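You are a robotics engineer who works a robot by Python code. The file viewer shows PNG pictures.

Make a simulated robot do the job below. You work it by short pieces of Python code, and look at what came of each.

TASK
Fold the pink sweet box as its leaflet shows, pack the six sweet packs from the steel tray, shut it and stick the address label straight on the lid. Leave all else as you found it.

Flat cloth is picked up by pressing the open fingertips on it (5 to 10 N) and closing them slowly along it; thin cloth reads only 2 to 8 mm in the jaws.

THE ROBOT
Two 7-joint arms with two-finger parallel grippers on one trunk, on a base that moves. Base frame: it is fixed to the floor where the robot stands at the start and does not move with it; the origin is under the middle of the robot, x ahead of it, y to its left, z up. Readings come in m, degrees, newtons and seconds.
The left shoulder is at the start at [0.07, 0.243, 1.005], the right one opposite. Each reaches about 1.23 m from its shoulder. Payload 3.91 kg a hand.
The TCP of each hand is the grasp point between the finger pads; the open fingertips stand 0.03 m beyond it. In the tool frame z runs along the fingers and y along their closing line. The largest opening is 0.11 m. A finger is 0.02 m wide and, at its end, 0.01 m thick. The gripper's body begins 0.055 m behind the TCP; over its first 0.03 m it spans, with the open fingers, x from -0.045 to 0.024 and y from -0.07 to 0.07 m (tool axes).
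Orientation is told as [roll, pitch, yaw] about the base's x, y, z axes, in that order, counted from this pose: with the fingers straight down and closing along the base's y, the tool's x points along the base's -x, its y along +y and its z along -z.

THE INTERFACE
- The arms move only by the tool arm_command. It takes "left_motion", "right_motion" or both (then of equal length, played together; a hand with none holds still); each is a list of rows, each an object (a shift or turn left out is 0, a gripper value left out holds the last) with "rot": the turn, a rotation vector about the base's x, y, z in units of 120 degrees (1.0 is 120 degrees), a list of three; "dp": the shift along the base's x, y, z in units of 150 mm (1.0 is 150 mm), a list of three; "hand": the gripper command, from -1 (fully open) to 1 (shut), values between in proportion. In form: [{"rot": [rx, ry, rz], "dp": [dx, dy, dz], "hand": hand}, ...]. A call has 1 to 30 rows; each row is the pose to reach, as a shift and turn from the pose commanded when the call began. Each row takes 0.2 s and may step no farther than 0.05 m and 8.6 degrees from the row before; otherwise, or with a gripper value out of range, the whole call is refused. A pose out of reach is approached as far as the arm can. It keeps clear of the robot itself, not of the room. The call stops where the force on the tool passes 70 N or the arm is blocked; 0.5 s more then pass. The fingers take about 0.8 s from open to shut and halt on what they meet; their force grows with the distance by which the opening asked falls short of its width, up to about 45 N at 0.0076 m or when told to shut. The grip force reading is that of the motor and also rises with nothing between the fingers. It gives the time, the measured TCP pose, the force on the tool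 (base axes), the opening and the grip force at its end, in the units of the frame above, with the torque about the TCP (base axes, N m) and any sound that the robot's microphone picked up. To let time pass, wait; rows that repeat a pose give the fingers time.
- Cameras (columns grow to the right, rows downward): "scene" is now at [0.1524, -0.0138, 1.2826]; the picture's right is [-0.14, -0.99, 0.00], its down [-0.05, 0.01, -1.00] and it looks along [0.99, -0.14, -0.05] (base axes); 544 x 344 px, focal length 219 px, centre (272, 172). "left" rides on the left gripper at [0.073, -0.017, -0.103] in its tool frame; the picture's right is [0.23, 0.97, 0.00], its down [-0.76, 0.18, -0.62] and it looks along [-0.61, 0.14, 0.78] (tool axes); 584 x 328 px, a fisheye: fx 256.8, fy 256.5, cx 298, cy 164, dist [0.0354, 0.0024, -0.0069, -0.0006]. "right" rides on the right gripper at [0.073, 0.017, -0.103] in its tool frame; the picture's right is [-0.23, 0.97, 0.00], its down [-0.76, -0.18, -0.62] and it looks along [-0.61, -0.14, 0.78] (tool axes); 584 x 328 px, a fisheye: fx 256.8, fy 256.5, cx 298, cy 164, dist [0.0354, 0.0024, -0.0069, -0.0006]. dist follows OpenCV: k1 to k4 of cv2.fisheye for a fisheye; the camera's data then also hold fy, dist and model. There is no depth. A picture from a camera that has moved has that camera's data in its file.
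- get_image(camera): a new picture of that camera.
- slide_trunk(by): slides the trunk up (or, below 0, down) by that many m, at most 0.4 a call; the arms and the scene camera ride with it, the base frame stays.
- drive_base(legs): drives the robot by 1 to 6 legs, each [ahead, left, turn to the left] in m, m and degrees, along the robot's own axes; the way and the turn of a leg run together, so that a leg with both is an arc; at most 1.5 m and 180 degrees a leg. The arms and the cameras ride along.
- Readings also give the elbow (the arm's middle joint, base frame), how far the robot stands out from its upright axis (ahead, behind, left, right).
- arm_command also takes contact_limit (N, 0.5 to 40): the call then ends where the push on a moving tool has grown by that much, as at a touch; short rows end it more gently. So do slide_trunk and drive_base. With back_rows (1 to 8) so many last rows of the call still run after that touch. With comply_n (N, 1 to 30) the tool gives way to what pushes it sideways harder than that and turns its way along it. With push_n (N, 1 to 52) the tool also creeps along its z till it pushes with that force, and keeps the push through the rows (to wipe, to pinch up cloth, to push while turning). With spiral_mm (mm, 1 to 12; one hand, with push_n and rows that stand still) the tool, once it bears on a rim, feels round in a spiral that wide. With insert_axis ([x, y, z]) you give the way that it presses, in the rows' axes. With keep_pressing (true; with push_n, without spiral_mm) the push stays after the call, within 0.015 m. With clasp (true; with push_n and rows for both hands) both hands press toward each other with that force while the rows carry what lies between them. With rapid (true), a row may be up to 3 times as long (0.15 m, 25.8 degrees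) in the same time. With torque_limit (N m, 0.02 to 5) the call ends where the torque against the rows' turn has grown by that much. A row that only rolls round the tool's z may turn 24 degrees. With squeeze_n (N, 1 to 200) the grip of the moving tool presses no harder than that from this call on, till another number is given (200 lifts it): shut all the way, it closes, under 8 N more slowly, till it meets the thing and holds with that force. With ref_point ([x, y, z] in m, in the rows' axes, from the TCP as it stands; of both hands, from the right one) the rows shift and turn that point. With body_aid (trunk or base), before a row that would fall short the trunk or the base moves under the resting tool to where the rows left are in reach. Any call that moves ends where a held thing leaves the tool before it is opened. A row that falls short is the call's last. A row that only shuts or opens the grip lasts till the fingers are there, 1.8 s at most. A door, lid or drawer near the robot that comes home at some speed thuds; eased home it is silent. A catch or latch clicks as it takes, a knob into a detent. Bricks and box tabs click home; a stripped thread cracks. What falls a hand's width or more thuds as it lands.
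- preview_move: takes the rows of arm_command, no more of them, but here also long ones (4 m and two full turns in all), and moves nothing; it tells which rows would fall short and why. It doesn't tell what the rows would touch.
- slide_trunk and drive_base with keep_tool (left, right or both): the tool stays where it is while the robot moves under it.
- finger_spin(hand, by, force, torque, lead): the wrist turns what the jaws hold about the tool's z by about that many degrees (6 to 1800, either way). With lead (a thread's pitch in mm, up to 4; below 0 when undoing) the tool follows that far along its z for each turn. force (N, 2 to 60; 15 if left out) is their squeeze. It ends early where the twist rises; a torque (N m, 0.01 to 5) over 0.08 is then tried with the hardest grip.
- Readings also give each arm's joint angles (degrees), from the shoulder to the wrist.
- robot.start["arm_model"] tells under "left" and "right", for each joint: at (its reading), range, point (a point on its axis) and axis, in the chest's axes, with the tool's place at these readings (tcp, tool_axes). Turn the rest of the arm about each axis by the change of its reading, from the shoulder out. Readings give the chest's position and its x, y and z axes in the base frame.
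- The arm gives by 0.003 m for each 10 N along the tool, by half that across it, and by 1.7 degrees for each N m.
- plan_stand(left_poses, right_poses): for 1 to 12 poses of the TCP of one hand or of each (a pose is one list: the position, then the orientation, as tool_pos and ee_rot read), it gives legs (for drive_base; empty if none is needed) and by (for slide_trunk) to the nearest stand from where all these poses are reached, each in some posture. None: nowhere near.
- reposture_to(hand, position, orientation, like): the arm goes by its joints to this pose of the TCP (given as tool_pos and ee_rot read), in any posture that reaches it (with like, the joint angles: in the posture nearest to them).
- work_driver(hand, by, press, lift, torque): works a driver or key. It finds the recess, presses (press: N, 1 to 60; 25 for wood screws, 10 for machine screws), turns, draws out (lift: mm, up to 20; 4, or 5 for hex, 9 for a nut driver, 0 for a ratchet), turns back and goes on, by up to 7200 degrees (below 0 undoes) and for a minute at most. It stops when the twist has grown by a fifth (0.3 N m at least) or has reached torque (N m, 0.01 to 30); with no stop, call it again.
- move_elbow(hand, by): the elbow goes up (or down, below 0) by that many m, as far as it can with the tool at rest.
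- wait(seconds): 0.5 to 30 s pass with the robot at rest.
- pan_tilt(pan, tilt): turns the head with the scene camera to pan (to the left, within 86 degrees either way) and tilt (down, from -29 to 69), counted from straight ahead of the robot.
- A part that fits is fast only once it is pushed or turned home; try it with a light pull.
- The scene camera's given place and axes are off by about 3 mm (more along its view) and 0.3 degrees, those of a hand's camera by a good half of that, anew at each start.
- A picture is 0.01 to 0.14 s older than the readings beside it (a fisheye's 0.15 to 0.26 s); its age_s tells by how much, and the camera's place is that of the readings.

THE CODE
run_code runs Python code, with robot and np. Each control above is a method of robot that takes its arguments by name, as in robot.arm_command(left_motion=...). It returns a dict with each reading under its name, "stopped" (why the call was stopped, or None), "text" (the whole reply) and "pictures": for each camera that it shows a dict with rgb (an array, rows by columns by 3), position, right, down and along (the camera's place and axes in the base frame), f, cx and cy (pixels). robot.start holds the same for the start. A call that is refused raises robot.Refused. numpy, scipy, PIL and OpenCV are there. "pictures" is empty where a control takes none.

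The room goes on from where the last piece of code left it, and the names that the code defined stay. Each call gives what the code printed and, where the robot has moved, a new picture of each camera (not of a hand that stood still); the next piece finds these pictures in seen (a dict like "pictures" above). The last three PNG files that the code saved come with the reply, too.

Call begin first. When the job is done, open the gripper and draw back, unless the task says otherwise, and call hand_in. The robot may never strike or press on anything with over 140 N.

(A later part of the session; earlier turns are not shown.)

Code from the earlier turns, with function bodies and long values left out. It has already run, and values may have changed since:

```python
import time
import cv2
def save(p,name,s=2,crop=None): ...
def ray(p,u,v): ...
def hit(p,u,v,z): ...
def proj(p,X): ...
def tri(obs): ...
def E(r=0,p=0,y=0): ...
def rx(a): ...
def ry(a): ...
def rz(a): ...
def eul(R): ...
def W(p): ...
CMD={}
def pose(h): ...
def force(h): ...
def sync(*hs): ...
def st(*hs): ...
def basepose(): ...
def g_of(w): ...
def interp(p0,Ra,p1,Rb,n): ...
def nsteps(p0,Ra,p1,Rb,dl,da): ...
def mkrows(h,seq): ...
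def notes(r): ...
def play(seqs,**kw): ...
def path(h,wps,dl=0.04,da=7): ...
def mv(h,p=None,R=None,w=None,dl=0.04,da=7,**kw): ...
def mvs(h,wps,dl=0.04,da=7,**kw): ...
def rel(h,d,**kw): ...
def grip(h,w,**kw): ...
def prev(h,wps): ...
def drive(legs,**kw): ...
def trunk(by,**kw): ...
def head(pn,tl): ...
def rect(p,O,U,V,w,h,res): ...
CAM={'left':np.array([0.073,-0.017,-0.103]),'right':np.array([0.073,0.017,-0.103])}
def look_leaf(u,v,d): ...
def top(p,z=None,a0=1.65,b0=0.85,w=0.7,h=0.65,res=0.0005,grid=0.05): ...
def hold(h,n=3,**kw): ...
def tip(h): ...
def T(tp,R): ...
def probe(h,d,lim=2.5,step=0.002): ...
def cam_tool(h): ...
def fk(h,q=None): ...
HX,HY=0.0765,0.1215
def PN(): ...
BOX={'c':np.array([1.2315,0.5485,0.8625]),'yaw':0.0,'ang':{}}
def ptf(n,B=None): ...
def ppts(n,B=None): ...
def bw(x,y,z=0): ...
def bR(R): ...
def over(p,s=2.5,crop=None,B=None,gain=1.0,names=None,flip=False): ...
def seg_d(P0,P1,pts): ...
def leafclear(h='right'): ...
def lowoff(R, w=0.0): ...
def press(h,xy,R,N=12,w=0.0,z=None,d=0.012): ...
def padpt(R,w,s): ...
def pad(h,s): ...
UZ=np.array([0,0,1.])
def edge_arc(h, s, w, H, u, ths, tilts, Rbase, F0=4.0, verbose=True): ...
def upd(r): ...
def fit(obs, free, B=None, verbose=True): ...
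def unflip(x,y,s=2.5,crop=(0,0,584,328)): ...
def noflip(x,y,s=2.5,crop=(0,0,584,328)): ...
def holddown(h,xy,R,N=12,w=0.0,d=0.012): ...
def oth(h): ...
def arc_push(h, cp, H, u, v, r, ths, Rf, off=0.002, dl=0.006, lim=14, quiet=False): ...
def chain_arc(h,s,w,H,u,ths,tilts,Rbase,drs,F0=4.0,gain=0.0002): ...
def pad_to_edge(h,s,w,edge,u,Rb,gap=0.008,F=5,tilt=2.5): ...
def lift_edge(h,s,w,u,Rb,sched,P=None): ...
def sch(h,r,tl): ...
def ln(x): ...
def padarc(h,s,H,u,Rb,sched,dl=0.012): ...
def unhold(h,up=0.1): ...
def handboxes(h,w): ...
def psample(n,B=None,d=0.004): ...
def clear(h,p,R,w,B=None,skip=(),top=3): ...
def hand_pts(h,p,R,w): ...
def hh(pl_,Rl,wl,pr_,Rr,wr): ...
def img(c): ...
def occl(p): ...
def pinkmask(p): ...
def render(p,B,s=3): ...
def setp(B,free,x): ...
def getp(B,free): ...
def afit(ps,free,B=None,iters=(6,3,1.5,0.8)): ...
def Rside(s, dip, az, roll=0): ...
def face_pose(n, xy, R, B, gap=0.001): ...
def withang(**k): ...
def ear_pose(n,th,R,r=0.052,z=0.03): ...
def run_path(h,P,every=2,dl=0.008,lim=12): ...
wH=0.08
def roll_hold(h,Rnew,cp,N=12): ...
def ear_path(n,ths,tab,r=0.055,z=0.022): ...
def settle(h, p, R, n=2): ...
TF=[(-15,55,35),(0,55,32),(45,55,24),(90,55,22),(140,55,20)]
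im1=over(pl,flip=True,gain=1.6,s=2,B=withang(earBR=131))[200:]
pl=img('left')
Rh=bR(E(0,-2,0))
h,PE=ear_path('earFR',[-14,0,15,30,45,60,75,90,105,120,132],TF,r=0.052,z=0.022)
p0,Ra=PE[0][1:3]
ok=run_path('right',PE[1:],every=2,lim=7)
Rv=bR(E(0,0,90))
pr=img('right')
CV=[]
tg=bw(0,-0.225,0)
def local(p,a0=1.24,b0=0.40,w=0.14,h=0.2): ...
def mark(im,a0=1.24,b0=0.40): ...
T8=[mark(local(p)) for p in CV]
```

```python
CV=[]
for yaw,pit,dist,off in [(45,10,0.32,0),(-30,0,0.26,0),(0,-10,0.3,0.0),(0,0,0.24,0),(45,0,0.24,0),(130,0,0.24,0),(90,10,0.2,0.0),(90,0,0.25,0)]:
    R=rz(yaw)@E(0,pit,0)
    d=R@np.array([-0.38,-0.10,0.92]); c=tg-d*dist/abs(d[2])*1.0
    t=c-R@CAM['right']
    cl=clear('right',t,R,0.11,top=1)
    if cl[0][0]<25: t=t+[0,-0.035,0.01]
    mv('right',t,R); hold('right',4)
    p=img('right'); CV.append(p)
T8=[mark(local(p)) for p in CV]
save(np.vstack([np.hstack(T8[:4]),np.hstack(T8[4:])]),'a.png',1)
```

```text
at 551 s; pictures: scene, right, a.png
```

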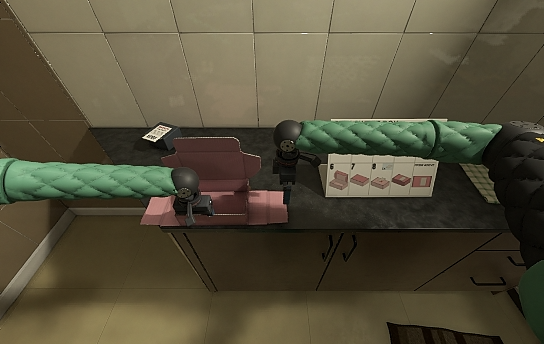

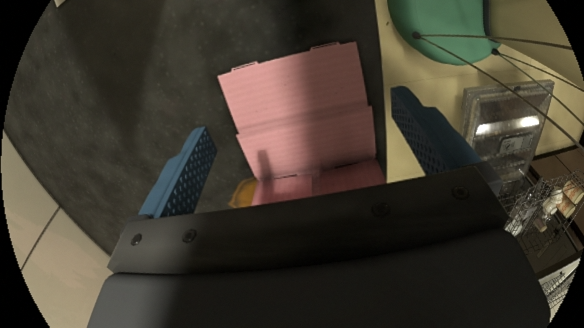

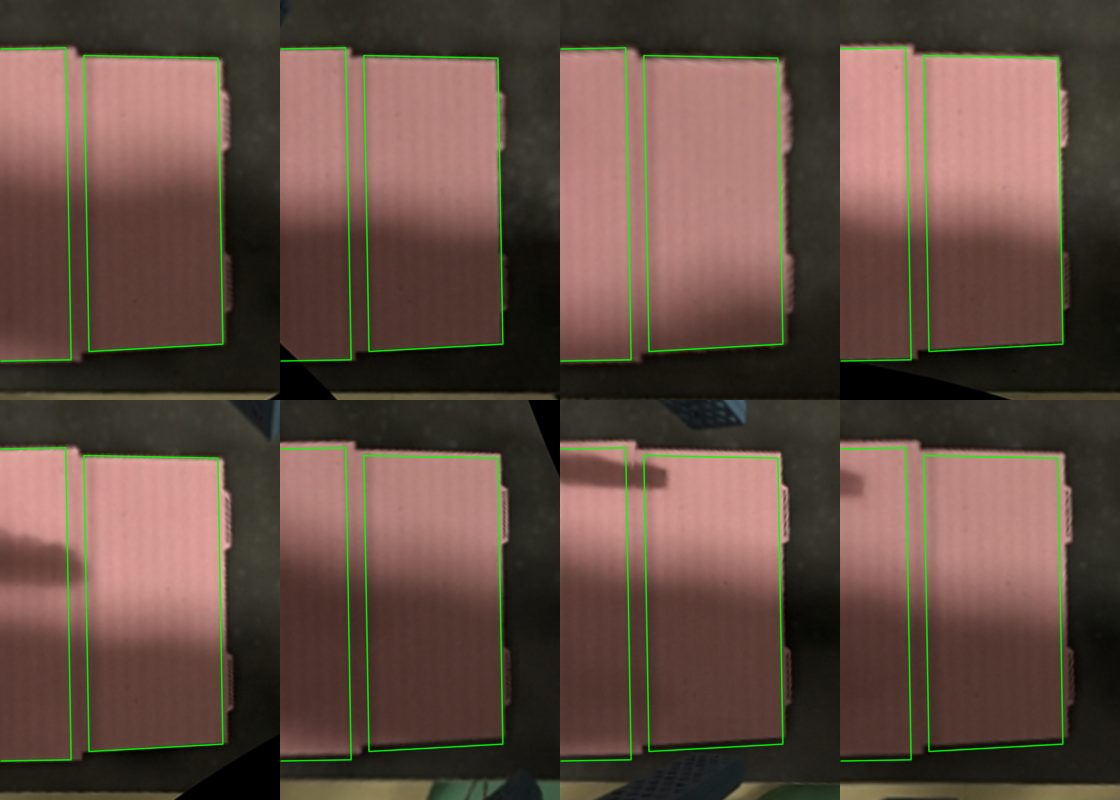

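```python
def snap(h): hold(h,4); return img(h)
BOX['c'][:2]=[1.136,0.555]
sync('left'); rel('left',(0.004,0,0.012),dl=0.004); rel('left',(0.02,0,0.0))
Rh=bR(E(0,0,-90))
mvs('left',[(T(bw(-0.02,0.02,0.10),bR(E())),bR(E())),(T(bw(-0.012,0.06,0.10),Rh),Rh,0.085)],da=6)
print(clear('left',T(bw(-0.012,0.06,0.0),Rh),Rh,0.085,skip=[('tip','base'),('tip','table'),('fing','base'),('fing','table')]))
holddown('left',bw(-0.012,0.06),Rh,N=22,w=0.085)
uR=rz(BOX['yaw'])@np.array([0,-1.,0]); Rb=bR(E())
mv('right',bw(0,-0.23,0.13),Rb,w=0.11)
ok=pad_to_edge('right',-1,0.11,bw(0,-0.2675),uR,Rb,F=4.0)
if ok:
    P=lift_edge('right',-1,0.11,uR,Rb,[(2,0.3,3),(4,0.6,4),(7,1.0,6),(11,1.6,8),(16,2.6,11),(22,4.2,14),(28,6.3,18),(34,9.2,22),(40,13,26),(44,17,29),(47,22,31),(50,28,32),(52,35,32),(54,42,32),(55,48,32)])
pr=snap('right'); B=afit([pr],['sideR','innerR'],withang(sideR=20,innerR=20))
save(over(pr,flip=True,gain=1.3,s=2,B=B),'a.png',1)
```

```text
[(9, 'fing-1', 'front'), (12, 'tip-1', 'front'), (15, 'body', 'front')]
STOPPED stopped in row 6 (left hand): the force on the tool changed by as much as was asked; the commanded pose now lies on the row's line, as far along as the tool got
held [1.1222 0.6168 0.8628] low 0.8628 [-3.4  0.1 22.5]
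STOPPED stopped in row 7 (right hand): the force on the tool changed by as much as was asked; the commanded pose now lies on the row's line, as far along as the tool got
down [1.142  0.2805 0.8606] [-2.8  1.6  3.1]
0 [1.1426 0.2809 0.8598] [-2.2 -2.4  2.7] [-4.   0.5 21.3]
1 [1.1425 0.2812 0.8599] [-0.2 -3.3  3.5] [-3.7  0.4 21. ]
2 [1.1426 0.2813 0.8597] [-0.3 -2.1  3. ] [-4.5  0.7 21.5]
3 [1.1429 0.283  0.8606] [ 0.1 -3.1  4. ] [-2.9 -0.2 21.9]
4 [1.1426 0.2843 0.8602] [-0.6 -3.1  3.3] [-3.8 -0.3 22.3]
5 [1.1426 0.2851 0.8602] [ 0.1 -2.8  3.5] [-3.4  0.1 21.7]
6 [1.1429 0.2875 0.8603] [ 0.1 -3.2  3.9] [-2.5 -0.9 20.7]
7 [1.1439 0.2877 0.8608] [ 0.4 -0.3  1.3] [-2.3 -0.6 21.4]
8 [1.144  0.2877 0.8607] [-0.3 -1.1  2.7] [-3.1 -0.3 22.1]
9 [1.1439 0.2911 0.8603] [ 0.  -3.8  3.1] [-3.3  1.1 21.3]
10 [1.1438 0.2913 0.8604] [-0.  -7.1  3.7] [-3.3  1.5 21. ]
(55, 48, 32) [1.1425 0.3424 0.9135] [-0.4 -0.2  0.1] [-1.7  2.6 21.2]
{'sideR': -0.5, 'innerR': 7.3} sens [2.6 0.7]
at 588 s; pictures: scene, right, left, a.png
```

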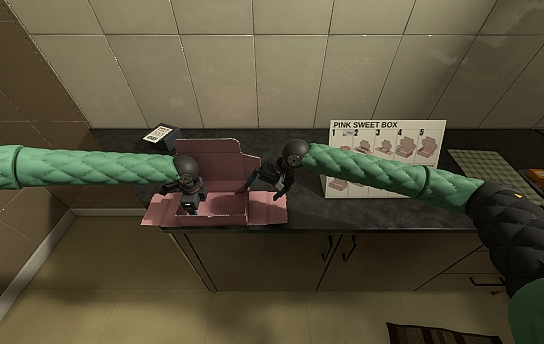

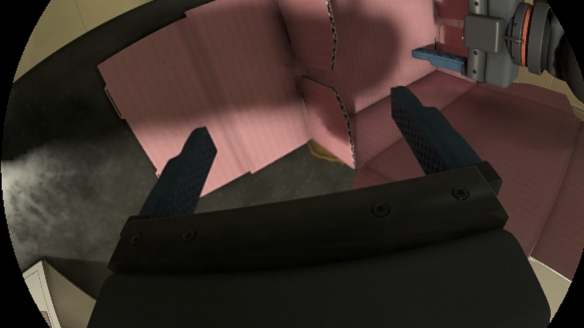

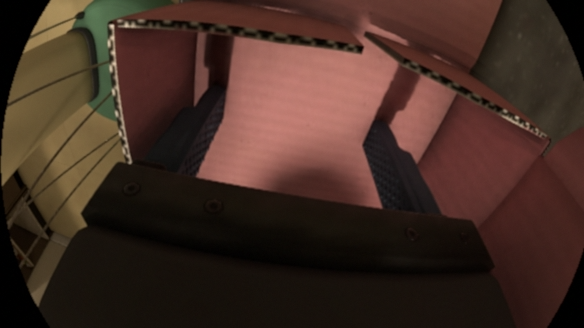

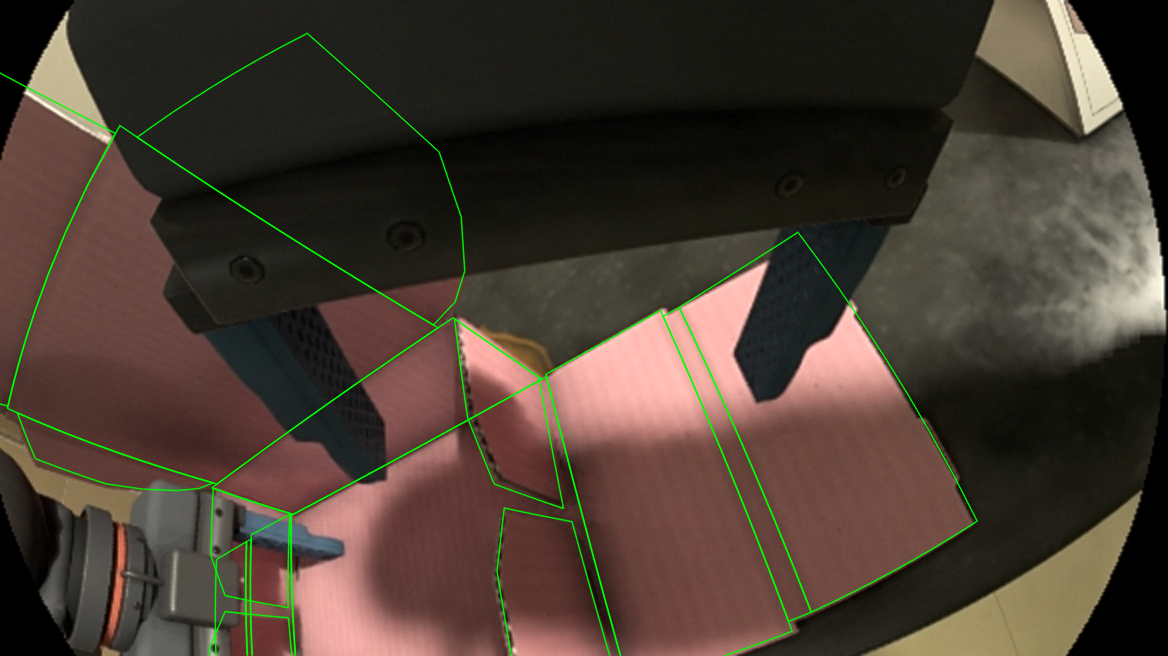

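```python
mv('right',CMD['right'][0]+[0,-0.06,-0.01],rx(10)@Rb)
ok=pad_to_edge('right',-1,0.11,bw(0,-0.2655),uR,Rb,F=3.0,gap=0.007)
pr=snap('right'); save(over(pr,flip=True,gain=1.5,s=5,crop=(100,40,300,200)),'a.png',1)
```

```text
STOPPED stopped in row 7 (right hand): the force on the tool changed by as much as was asked; the commanded pose now lies on the row's line, as far along as the tool got
down [1.143  0.2801 0.8603] [0.9 1.2 2.6]
0 [1.1421 0.2827 0.8598] [-0.8 -0.3  0.9] [-1.5  2.1 21.2]
1 [1.1434 0.2828 0.8605] [-0.3 -2.3  2.5] [-1.1  1.2 21.7]
2 [1.1419 0.283  0.8605] [-0.2 -2.2  2.7] [-1.2  2.3 21.3]
3 [1.1435 0.2843 0.86  ] [-0.7 -3.2  2.5] [-1.7  2.5 21.6]
4 [1.1434 0.2851 0.8604] [ 0.3 -2.9  4. ] [-1.7  2.  21.9]
5 [1.1422 0.2882 0.8601] [0.5 0.3 0.4] [-1.1  2.  22.1]
6 [1.1422 0.2884 0.86  ] [-1.7 -1.   3.3] [-1.6  1.4 22.7]
7 [1.1419 0.2902 0.8607] [ 0.1 -3.2  3.4] [-1.6  2.5 21.7]
8 [1.1418 0.2901 0.8604] [-2.8 -2.6  4.2] [-0.1  1.5 21.9]
9 [1.1417 0.2904 0.8604] [-0.7 -7.7  2.2] [-0.8  3.8 21.9]
at 608 s; pictures: scene, right, a.png
```

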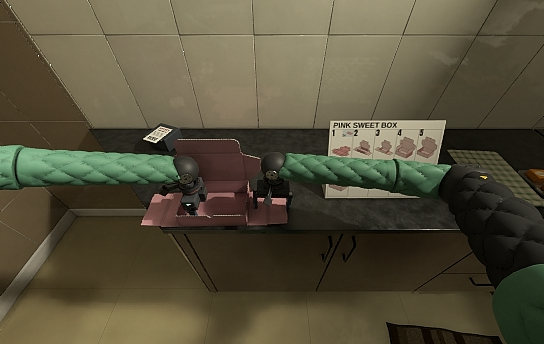

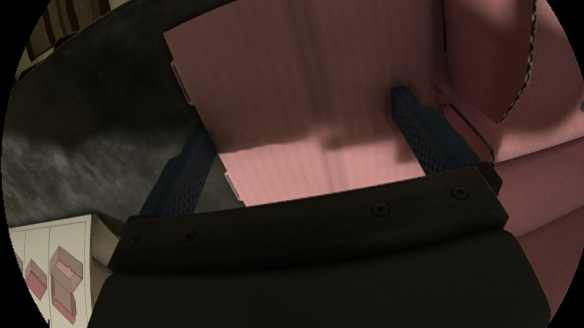

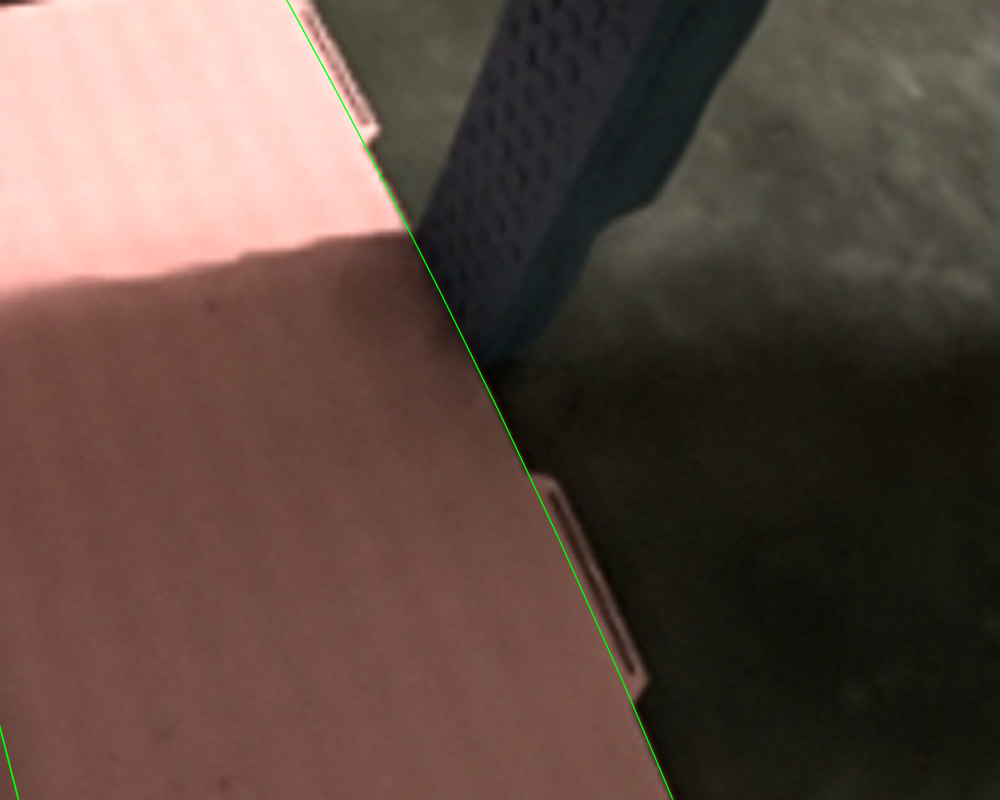

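```python
P=lift_edge('right',-1,0.11,uR,Rb,[(2,0.5,3),(4,1.0,4),(7,1.6,5),(10,2.4,7),(14,3.5,10)])
pr=img('right'); save(over(pr,flip=True,gain=1.5,s=4,crop=(100,0,400,200),B=withang(innerR=6,spineR=6)),'a.png',1)
```

```text
(14, 3.5, 10) [1.1427 0.292  0.8743] [  2.2 -10.3   1.4] [-1.   3.2 21.7]
at 609 s; pictures: scene, right, a.png
```

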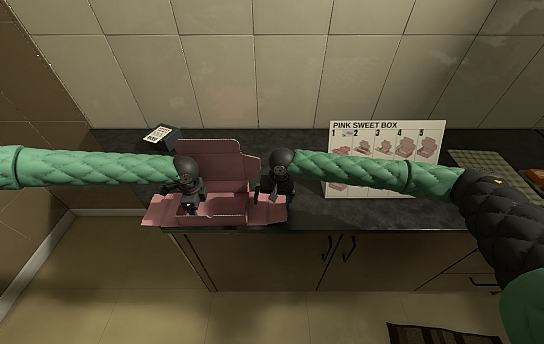

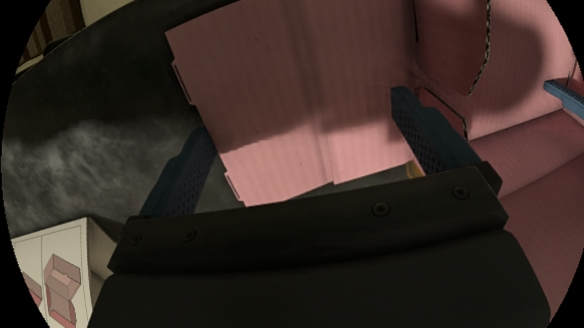

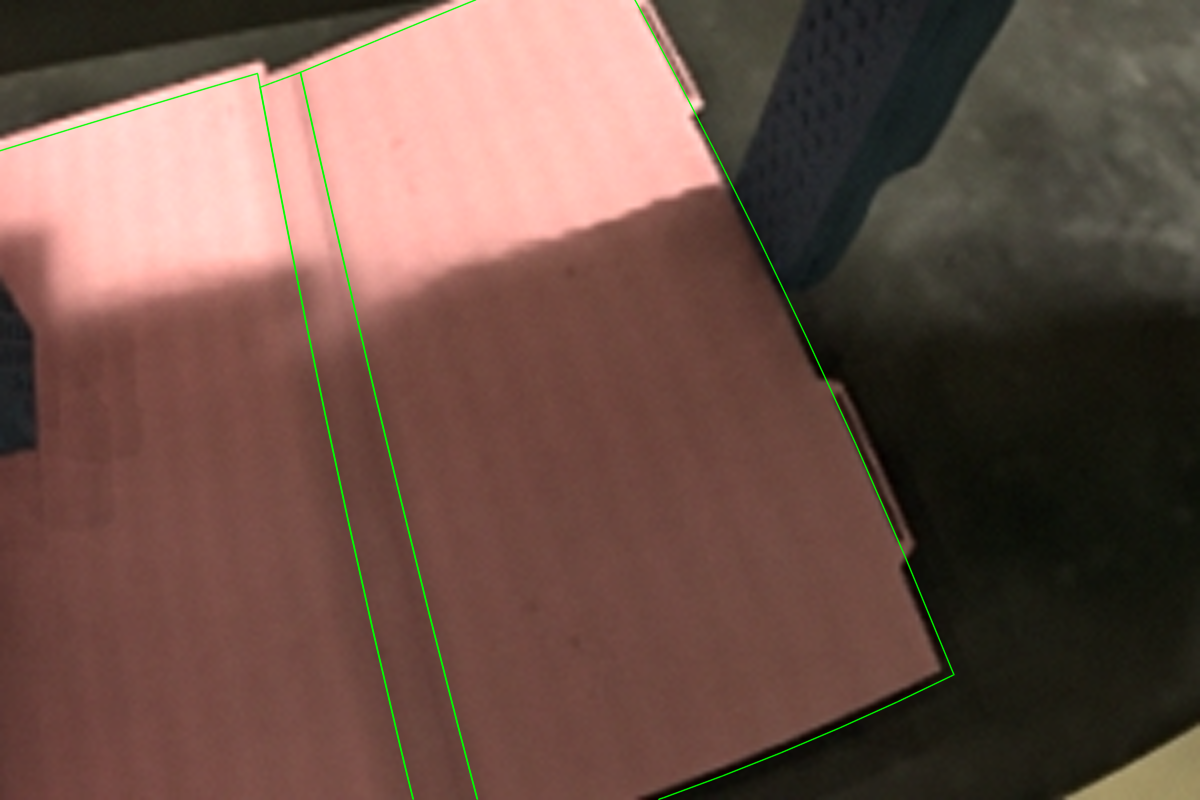

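```python
lift_edge('right',-1,0.11,uR,Rb,[(18,4.7,13),(22,6.2,16),(28,8.6,20),(34,12,24),(39,16,28),(43,21,31),(46,27,33),(49,34,34),(52,41,34),(54,48,34)],P)
pr=snap('right'); B=afit([pr],['sideR','innerR'],withang(sideR=20,innerR=10,spineR=10))
save(over(pr,flip=True,gain=1.3,s=2,B=B),'a.png',1)
```

```text
(54, 48, 34) [1.1425 0.3332 0.9231] [ -3.  -11.6  24.1] [-0.3  5.8 22. ]
{'sideR': 4.7, 'innerR': 49.0} sens [5.2 4.6]
at 613 s; pictures: scene, right, a.png
```

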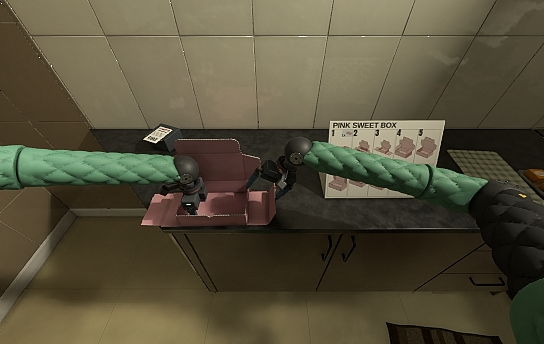

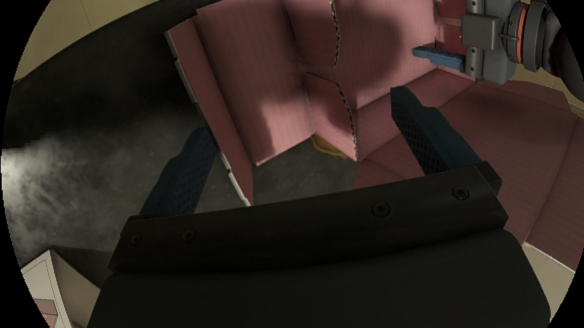

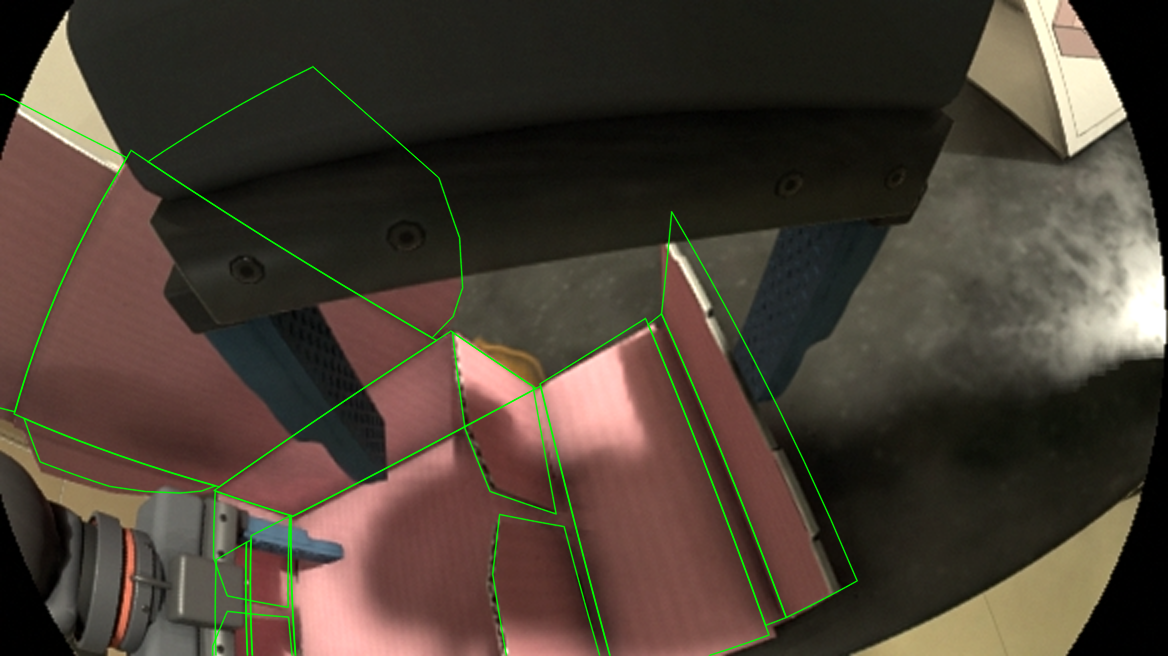

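```python
e=np.array([0,-0.45,0.89])
for i in range(6):
    f=force('right')@e
    if f<8: break
    rel('right',e*min(0.003,(f-6)*0.00022)); hold('right',3); print(pad('right',-1),np.round(force('right'),1))
pr=img('right'); save(over(pr,flip=True,gain=1.6,s=5,crop=(120,20,330,220),B=withang(innerR=32,spineR=32)),'a.png',1)
```

```text
[1.1424 0.3346 0.9237] [-0.8 -8.5 17.8]
[1.142  0.3344 0.9237] [ 0.4 -6.7 13. ]
[1.1418 0.3346 0.9243] [-1.6 -4.3  8.6]
[1.1414 0.3351 0.9248] [-0.2 -4.2  8. ]
[1.1413 0.3353 0.9249] [-2.1 -3.1  6.8]
at 618 s; pictures: scene, a.png
```

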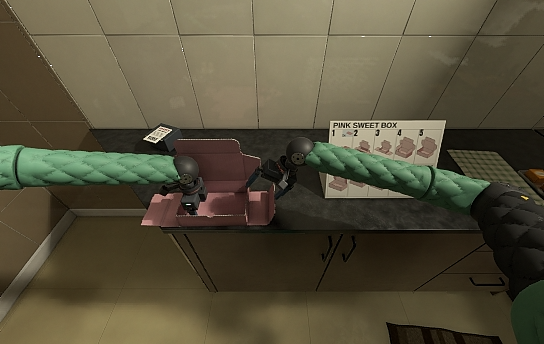

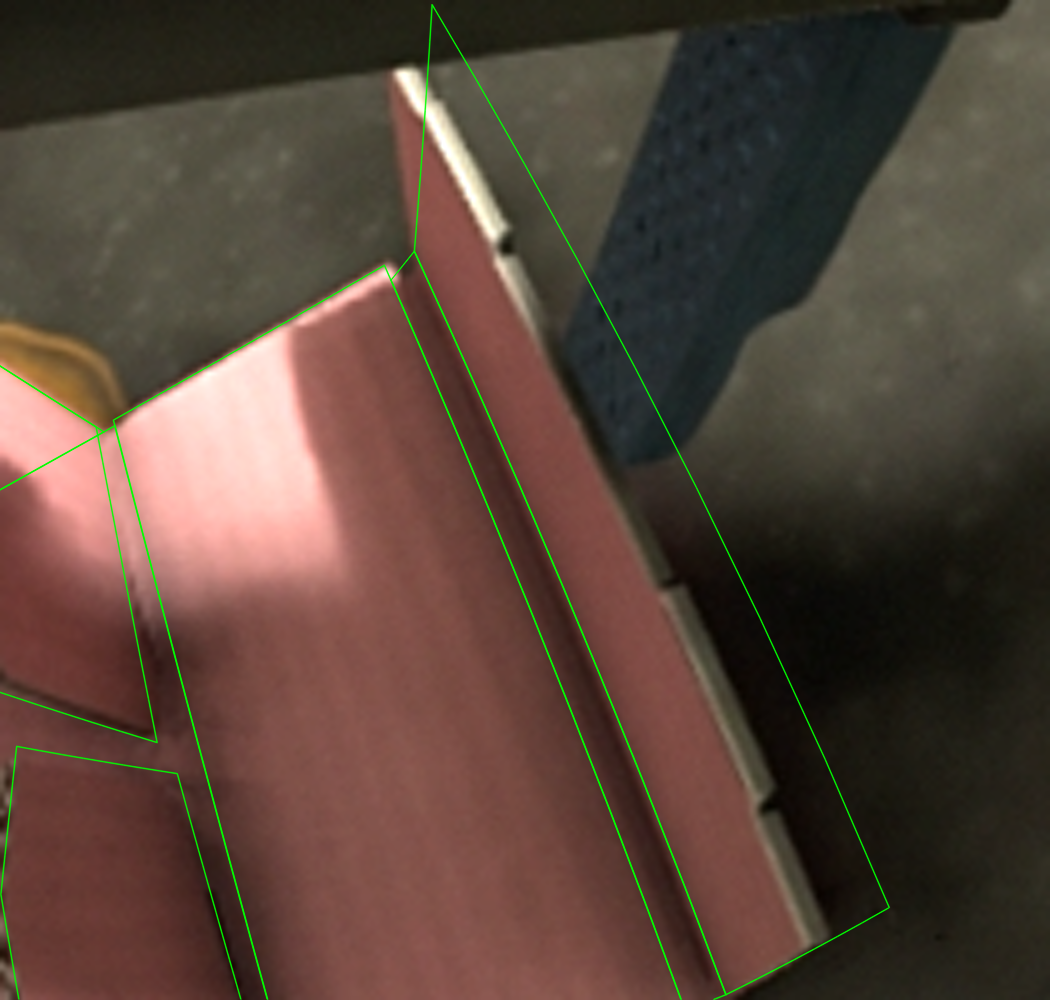

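```python
Hs=bw(0,-0.1935,0.003)
def tip_arc(h,s,w,H,u,ths,F0=5,gain=0.0002):
    ax=np.cross(u,UZ); R=CMD[h][1]
    P=CMD[h][0]+padpt(R,w,s); d=P-H; side=(d@ax)*ax; r=np.hypot(d@u,d[2]); print('start',np.degrees(np.arctan2(d[2],d@u)),r)
    for th in ths:
        t=np.radians(th); e=u*np.cos(t)+UZ*np.sin(t); n=-u*np.sin(t)+UZ*np.cos(t)
        seq=path(h,[(H+side+r*e-padpt(R,w,s),R)],0.004,4); play({h:seq+[seq[-1]]*2})
        F=force(h); print(th,'r %.4f Fr %.1f Ft %.1f'%(r,F@e,F@n),pad(h,s))
        r+=np.clip((F@e-F0)*gain,-0.001,0.002)
        if np.linalg.norm(F)>20: break
tip_arc('right',-1,0.11,Hs,uR,[71,77,84,91,98,105,112])
pr=img('right'); save(over(pr,flip=True,gain=1.6,s=3,crop=(60,0,420,220),B=withang(innerR=57,spineR=57)),'a.png',1)
```

```text
start 65.47464173811551 0.061865027714374535
71 r 0.0619 Fr 7.5 Ft -1.1 [1.1421 0.3413 0.9262]
77 r 0.0624 Fr 5.9 Ft -0.9 [1.1423 0.3475 0.9282]
84 r 0.0625 Fr 3.9 Ft -0.9 [1.1411 0.3565 0.9297]
91 r 0.0623 Fr 3.7 Ft -1.8 [1.1412 0.3628 0.93  ]
98 r 0.0621 Fr 0.1 Ft -1.1 [1.141  0.37   0.9265]
105 r 0.0611 Fr 1.1 Ft -0.9 [1.1411 0.377  0.9243]
112 r 0.0603 Fr 1.0 Ft -0.9 [1.1419 0.3859 0.9219]
at 625 s; pictures: scene, right, a.png
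```

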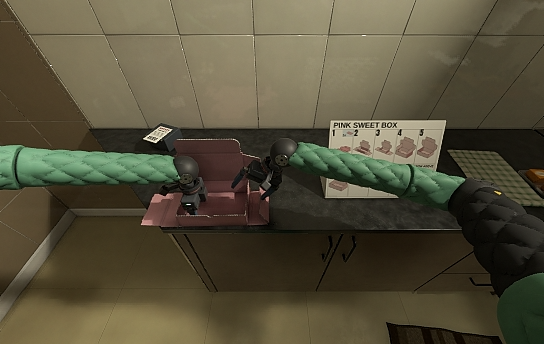

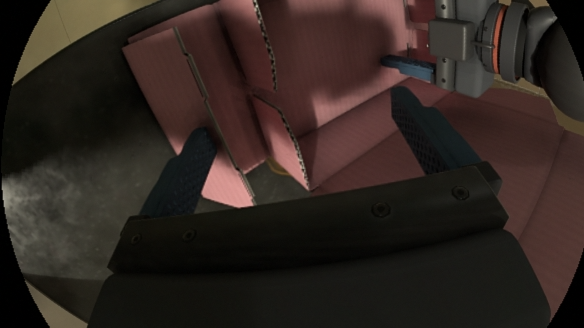

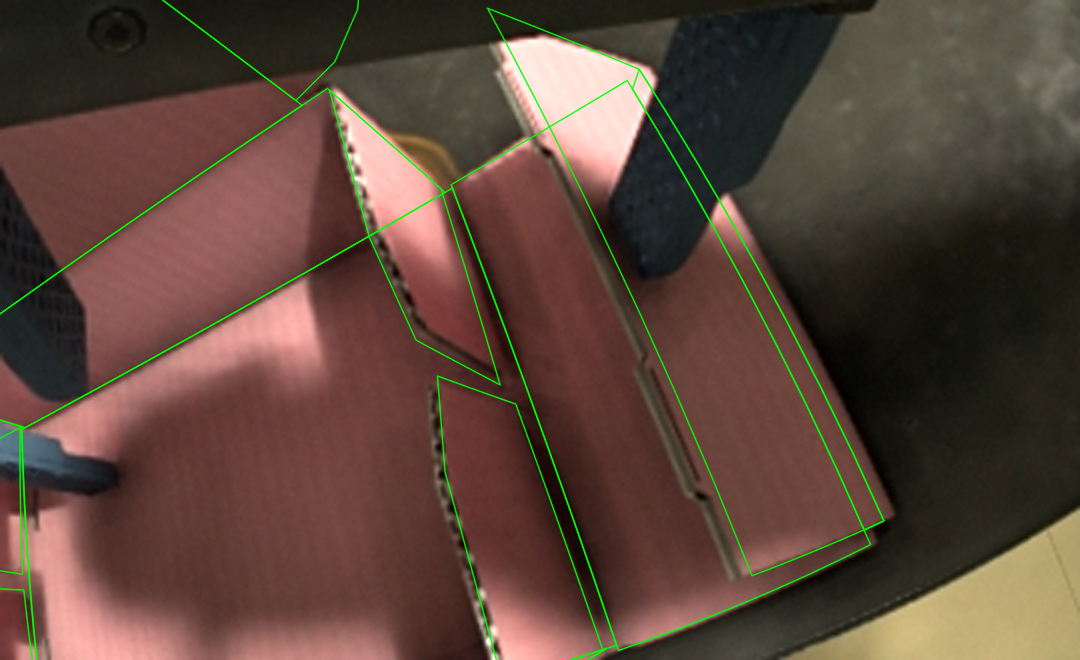

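```python
R=CMD['right'][1]; Pp=CMD['right'][0]+padpt(R,0.11,-1)
wp=[]
for th in (100,90,80,70,60,50,42):
    t=np.radians(th); wp.append((Hs+0.056*(uR*np.cos(t)+UZ*np.sin(t))-padpt(R,0.11,-1),R))
mvs('right',wp,dl=0.006)
pr=snap('right'); 
B=afit([pr],['sideR','innerR'],withang(innerR=32,spineR=32))
save(over(pr,flip=True,gain=1.6,s=3,crop=(60,0,420,220),B=B),'a.png',1)
```

```text
{'sideR': 3.2, 'innerR': 36.1} sens [8.1 6.3]
at 629 s; pictures: scene, right, a.png
```

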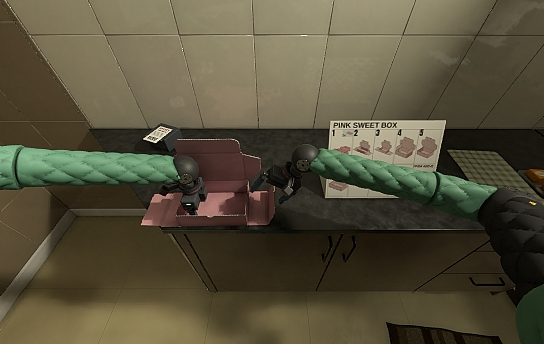

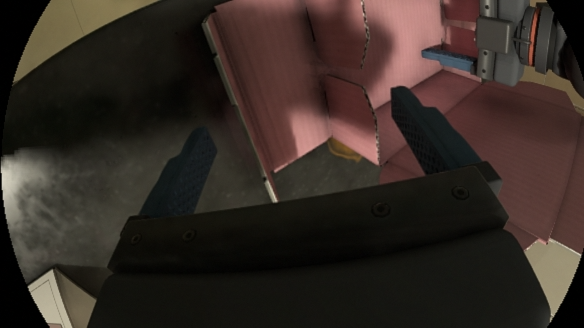

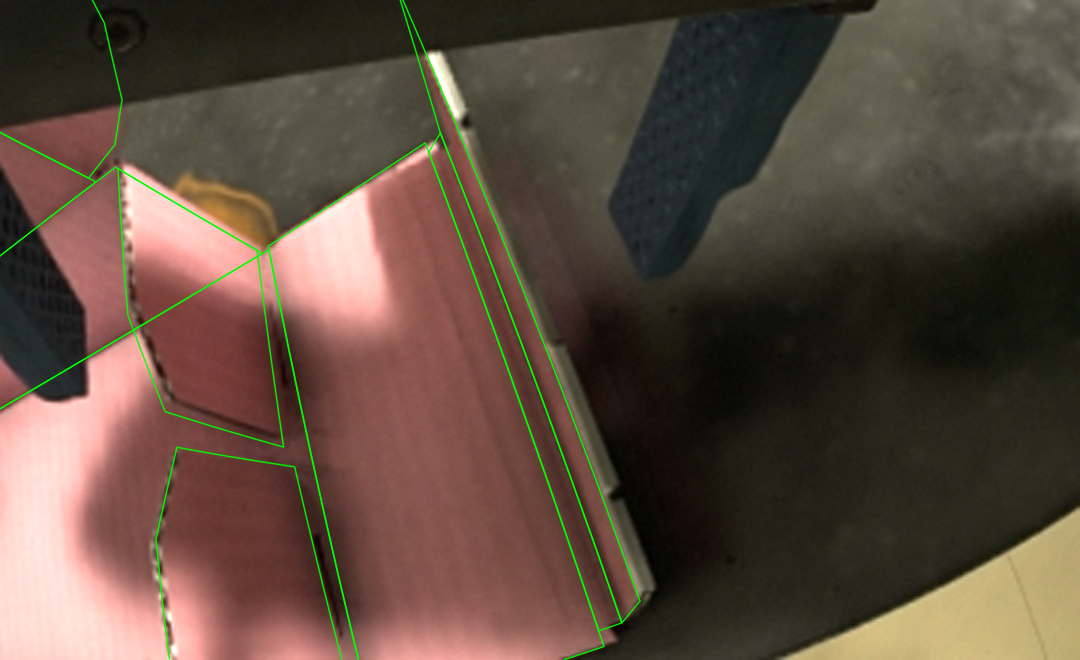

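```python
def side_pinch(sn,al,ph,d=0.040):
    s=1 if sn=='L' else -1
    B=withang(**{'side'+sn:al,'spine'+sn:ph/2,'inner'+sn:ph/2})
    Rp,t=ptf('inner'+sn,B); X=Rp@np.array([0,s*(HY+.076+d),-0.001])+t
    R=bR(rx(-s*(90-(al+ph)))@E())
    return T(X,R),R,B
PP=[]
for al in (0,8,16,25,35,45,55,65,75,82,88):
    p,R,B=side_pinch('R',al,68-al*40/88); PP.append((al,p,R))
    o=pose('left')
    if al in(0,45,88): print(al,clear('right',p,R,0.002,B,skip=[('tip','innerR'),('fing','innerR')]),hh(*o,0.085,p,R,0.002))
p,R=PP[0][1:]
mv('right',p-R[:,2]*0.05,R,w=0.045); hold('right',2)
print(settle('right',p,R))
pr=img('right'); save(over(pr,flip=True,gain=1.6,s=3,crop=(120,0,480,220),B=withang(innerR=34,spineR=34)),'a.png',1)
```

```text
0 [(32, 'body', 'dustR'), (37, 'tip-1', 'table'), (38, 'tip+1', 'spineR')] 193
45 [(23, 'wrist', 'tuck'), (26, 'body', 'tuck'), (29, 'body', 'lid')] 98
88 [(9, 'ball', 'tuck'), (15, 'wrist', 'tuck'), (18, 'body', 'tuck')] 5
[-0.3  1.3  1.8]
at 634 s; pictures: scene, right, a.png
```

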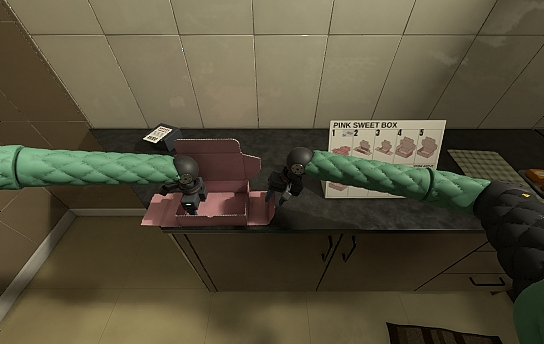

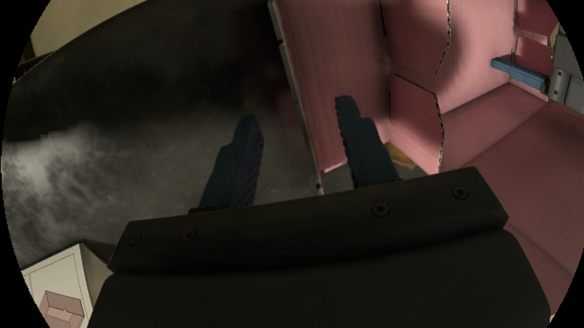

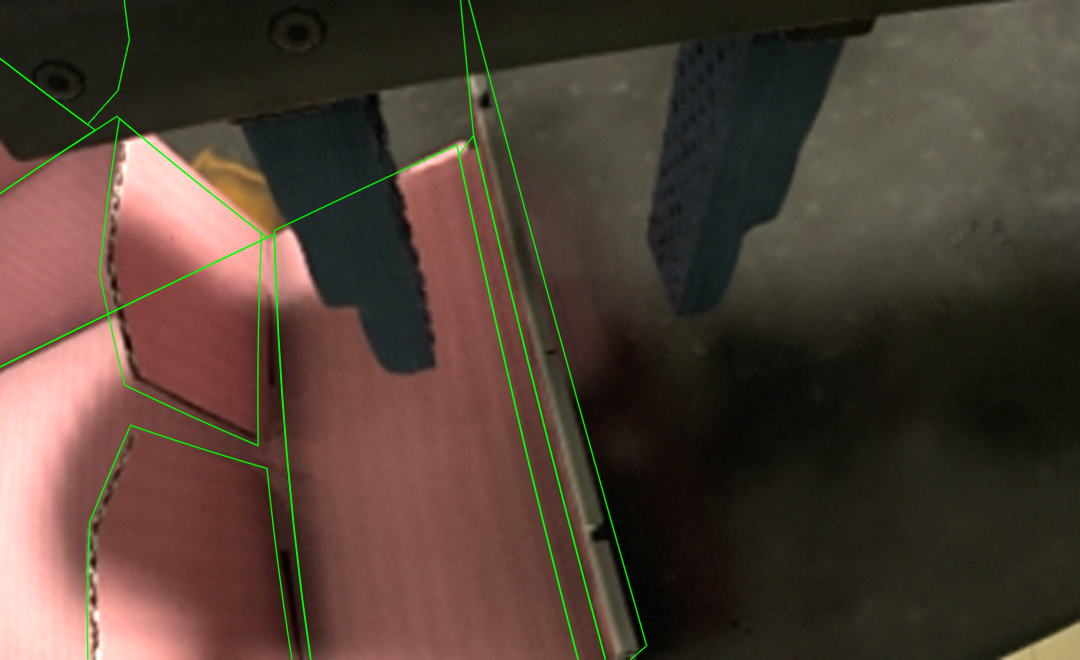

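```python
roll_hold('left',bR(rx(-9)@E(0,0,-90)),(0.01,0,0.03),N=16)
PP=[]
for al in (0,8,16,25,35,45,55,65,75,82,87):
    p,R,B=side_pinch('R',al,68-al*44/87); PP.append((al,p,R))
print(hh(*pose('left'),0.085,p,R,0.002))
grip('right',0.012); grip('right',0.0,squeeze_n=14); hold('right',3); st('right')
ok=run_path('right',PP[1:],every=2,dl=0.006,lim=14)
pr=img('right'); save(over(pr,flip=True,gain=1.6,s=2,B=B),'a.png',1)
```

```text
rolled [1.1232 0.6169 0.8645] [ -0.1  -8.4 -89.2] [-1.7  0.8 17.6]
34
right p [1.14   0.3306 0.9273] rpy [22.  0.  1.] F [-0.2  2.7 -0.9] w 0.0028 g 12.3 q [59.3, 39.1, -81.4, 113.9, 70.6, -68.1, 70.8]
16 err [-0.8 -0.3 -2. ] F [ 0.6  1.2 -2.5] [-1.7 -1.  17.2]
35 err [-0.5 -1.5 -3.5] F [-1.1 -2.  -1.5] [-0.2  0.4 16.3]
55 err [-0.1 -0.9 -1.3] F [-1.1 -2.6 -0.4] [-0.4 -0.5 16.1]
75 err [ 0.8  0.6 -0.3] F [-3.4 -2.7  2.3] [-0.2  0.2 15.7]
87 err [-0.1  0.2 -1.3] F [ 0.4 -1.4  4.4] [-1.2  0.3 17.2]
at 649 s; pictures: scene, right, left, a.png
```

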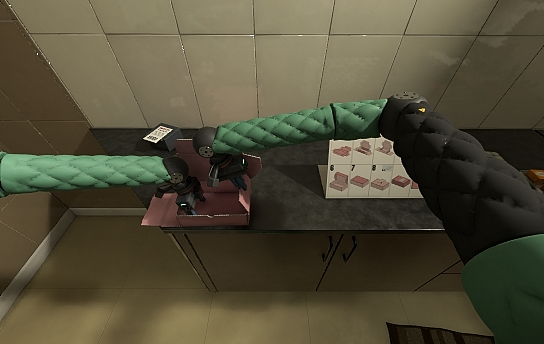

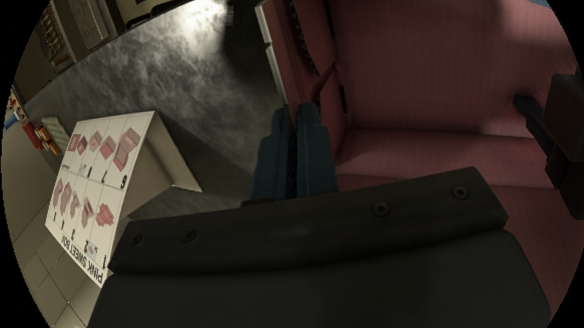

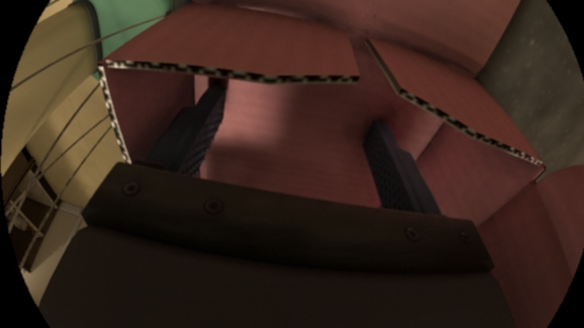

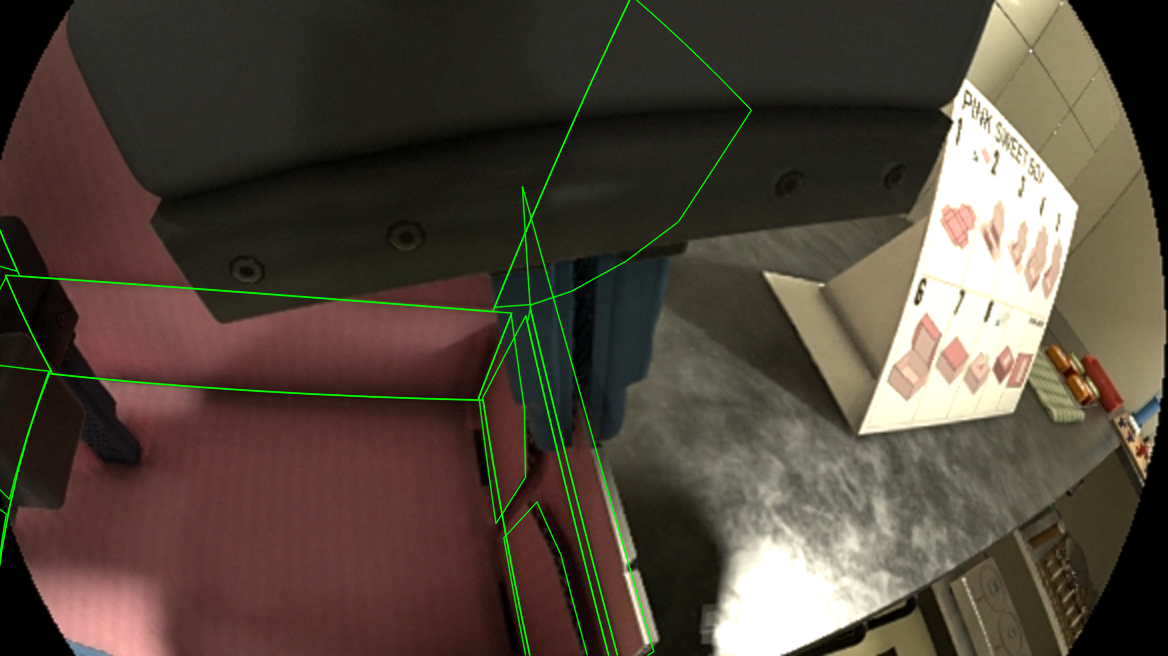

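```python
PB=[(al,*side_pinch('R',al,ph)[:2]) for al,ph in ((78,32),(68,40),(60,46),(54,50))]
run_path('right',PB,every=4,dl=0.006)
grip('right',0.05,squeeze_n=200); hold('right',2)
mv('right',CMD['right'][0]-CMD['right'][1][:,2]*0.06,dl=0.015)
mv('right',bw(-0.12,-0.17,0.14),bR(E(0,-20,0)),w=0.11)
pr=snap('right')
B=afit([pr],['a','b','yaw','sideR','innerR'],withang(sideR=55,innerR=27,spineR=27))
save(over(pr,flip=True,gain=1.5,s=3,crop=(120,0,480,220),B=B),'a.png',1)
```

```text
54 err [-0.1  1.9 -1. ] F [-3.2 -1.7  2.9] [-0.6  1.1 16. ]
{'a': 1136.2, 'b': 557.7, 'yaw': 2.2, 'sideR': 48.2, 'innerR': 28.9} sens [3.1 3.2 4.7 3.2 1. ]
at 658 s; pictures: scene, right, a.png
```

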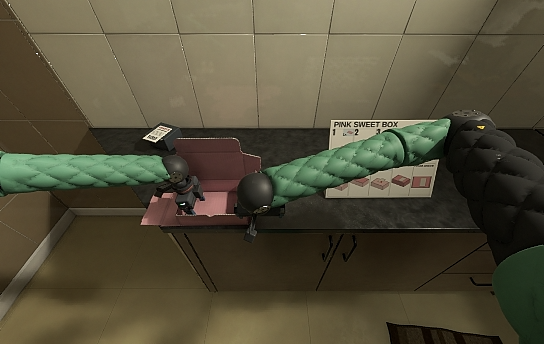

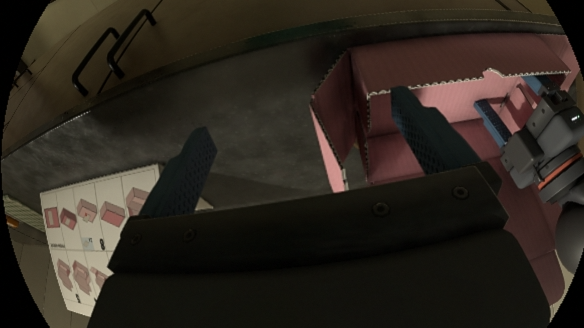

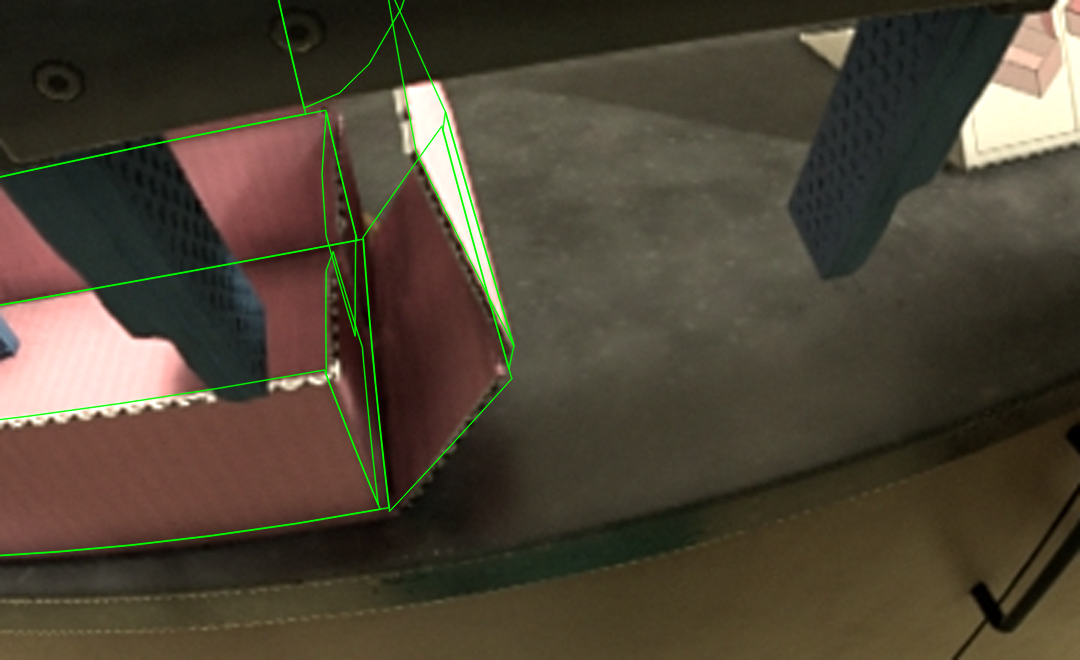

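```python
BOX['c'][:2]=[1.136,0.5555]; BOX['yaw']=1.3
def roll_pose(sn,al,ph,dip,w=None,d=0.047):
    s=1 if sn=='L' else -1
    B=withang(**{'side'+sn:al,'spine'+sn:ph/2,'inner'+sn:ph/2})
    Rp,t=ptf('inner'+sn,B); Pi=Rp@np.array([0,s*(HY+.076+d),-0.002])+t
    R=bR(rx(-s*(90-dip))@E()); c=-s*R[:,1]      # from outer finger to inner finger
    Ro,to=ptf('side'+sn,B); n=Ro[:,2]; O=Ro@np.array([0,s*HY,-0.002])+to
    wn=((Pi-O)@n)/(c@n)
    if w is None: w=wn
    return T(Pi-c*w/2,R),R,w,B,wn
KEY=np.array([(52,55,22),(62,80,26),(75,90,40),(88,95,57),(89,120,72),(89,150,85),(89.5,178,90)],float)
def keypose(sn,k,w=None):
    al,ph,dip=[np.interp(k,np.arange(len(KEY)),KEY[:,i]) for i in range(3)]
    return roll_pose(sn,al,ph,dip,w)
for k in (0,0.5,1,1.5,2,2.5,3,3.5,4,5,6):
    p,R,w,B,wn=keypose('R',k,0.064 if k<=3 else None)
    print(k,'w %.4f wn %.4f'%(w,wn),clear('right',p,R,w,B,top=3),hh(*pose('left'),0.085,p,R,w))
```

```text
0 w 0.0640 wn 0.0483 [(1, 'tip+1', 'innerR'), (16, 'tip-1', 'spineR'), (16, 'tip-1', 'sideR')] 182
0.5 w 0.0640 wn 0.0570 [(2, 'tip+1', 'innerR'), (8, 'tip-1', 'sideR'), (11, 'tip-1', 'spineR')] 162
1 w 0.0640 wn 0.0640 [(2, 'tip-1', 'sideR'), (2, 'tip+1', 'innerR'), (14, 'tip-1', 'spineR')] 144
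1.5 w 0.0640 wn 0.0648 [(1, 'tip-1', 'sideR'), (2, 'tip+1', 'innerR'), (15, 'tip-1', 'spineR')] 129
2 w 0.0640 wn 0.0651 [(1, 'tip-1', 'sideR'), (2, 'tip+1', 'innerR'), (15, 'tip-1', 'earFR')] 115
2.5 w 0.0640 wn 0.0638 [(2, 'tip-1', 'sideR'), (2, 'tip+1', 'innerR'), (11, 'tip-1', 'earFR')] 104
3 w 0.0640 wn 0.0626 [(2, 'tip+1', 'innerR'), (3, 'tip-1', 'sideR'), (8, 'tip-1', 'earFR')] 95
3.5 w 0.0578 wn 0.0578 [(2, 'tip+1', 'innerR'), (2, 'tip-1', 'sideR'), (6, 'tip-1', 'earFR')] 96
4 w 0.0520 wn 0.0520 [(2, 'tip-1', 'sideR'), (2, 'tip+1', 'innerR'), (6, 'tip-1', 'earFR')] 94
5 w 0.0350 wn 0.0350 [(2, 'tip-1', 'sideR'), (2, 'tip+1', 'innerR'), (4, 'fing-1', 'sideR')] 76
6 w 0.0146 wn 0.0146 [(2, 'fing-1', 'sideR'), (2, 'fing-1', 'spineR'), (2, 'tip-1', 'sideR')] 76
at 658 s; pictures: none, as the robot has not moved
```

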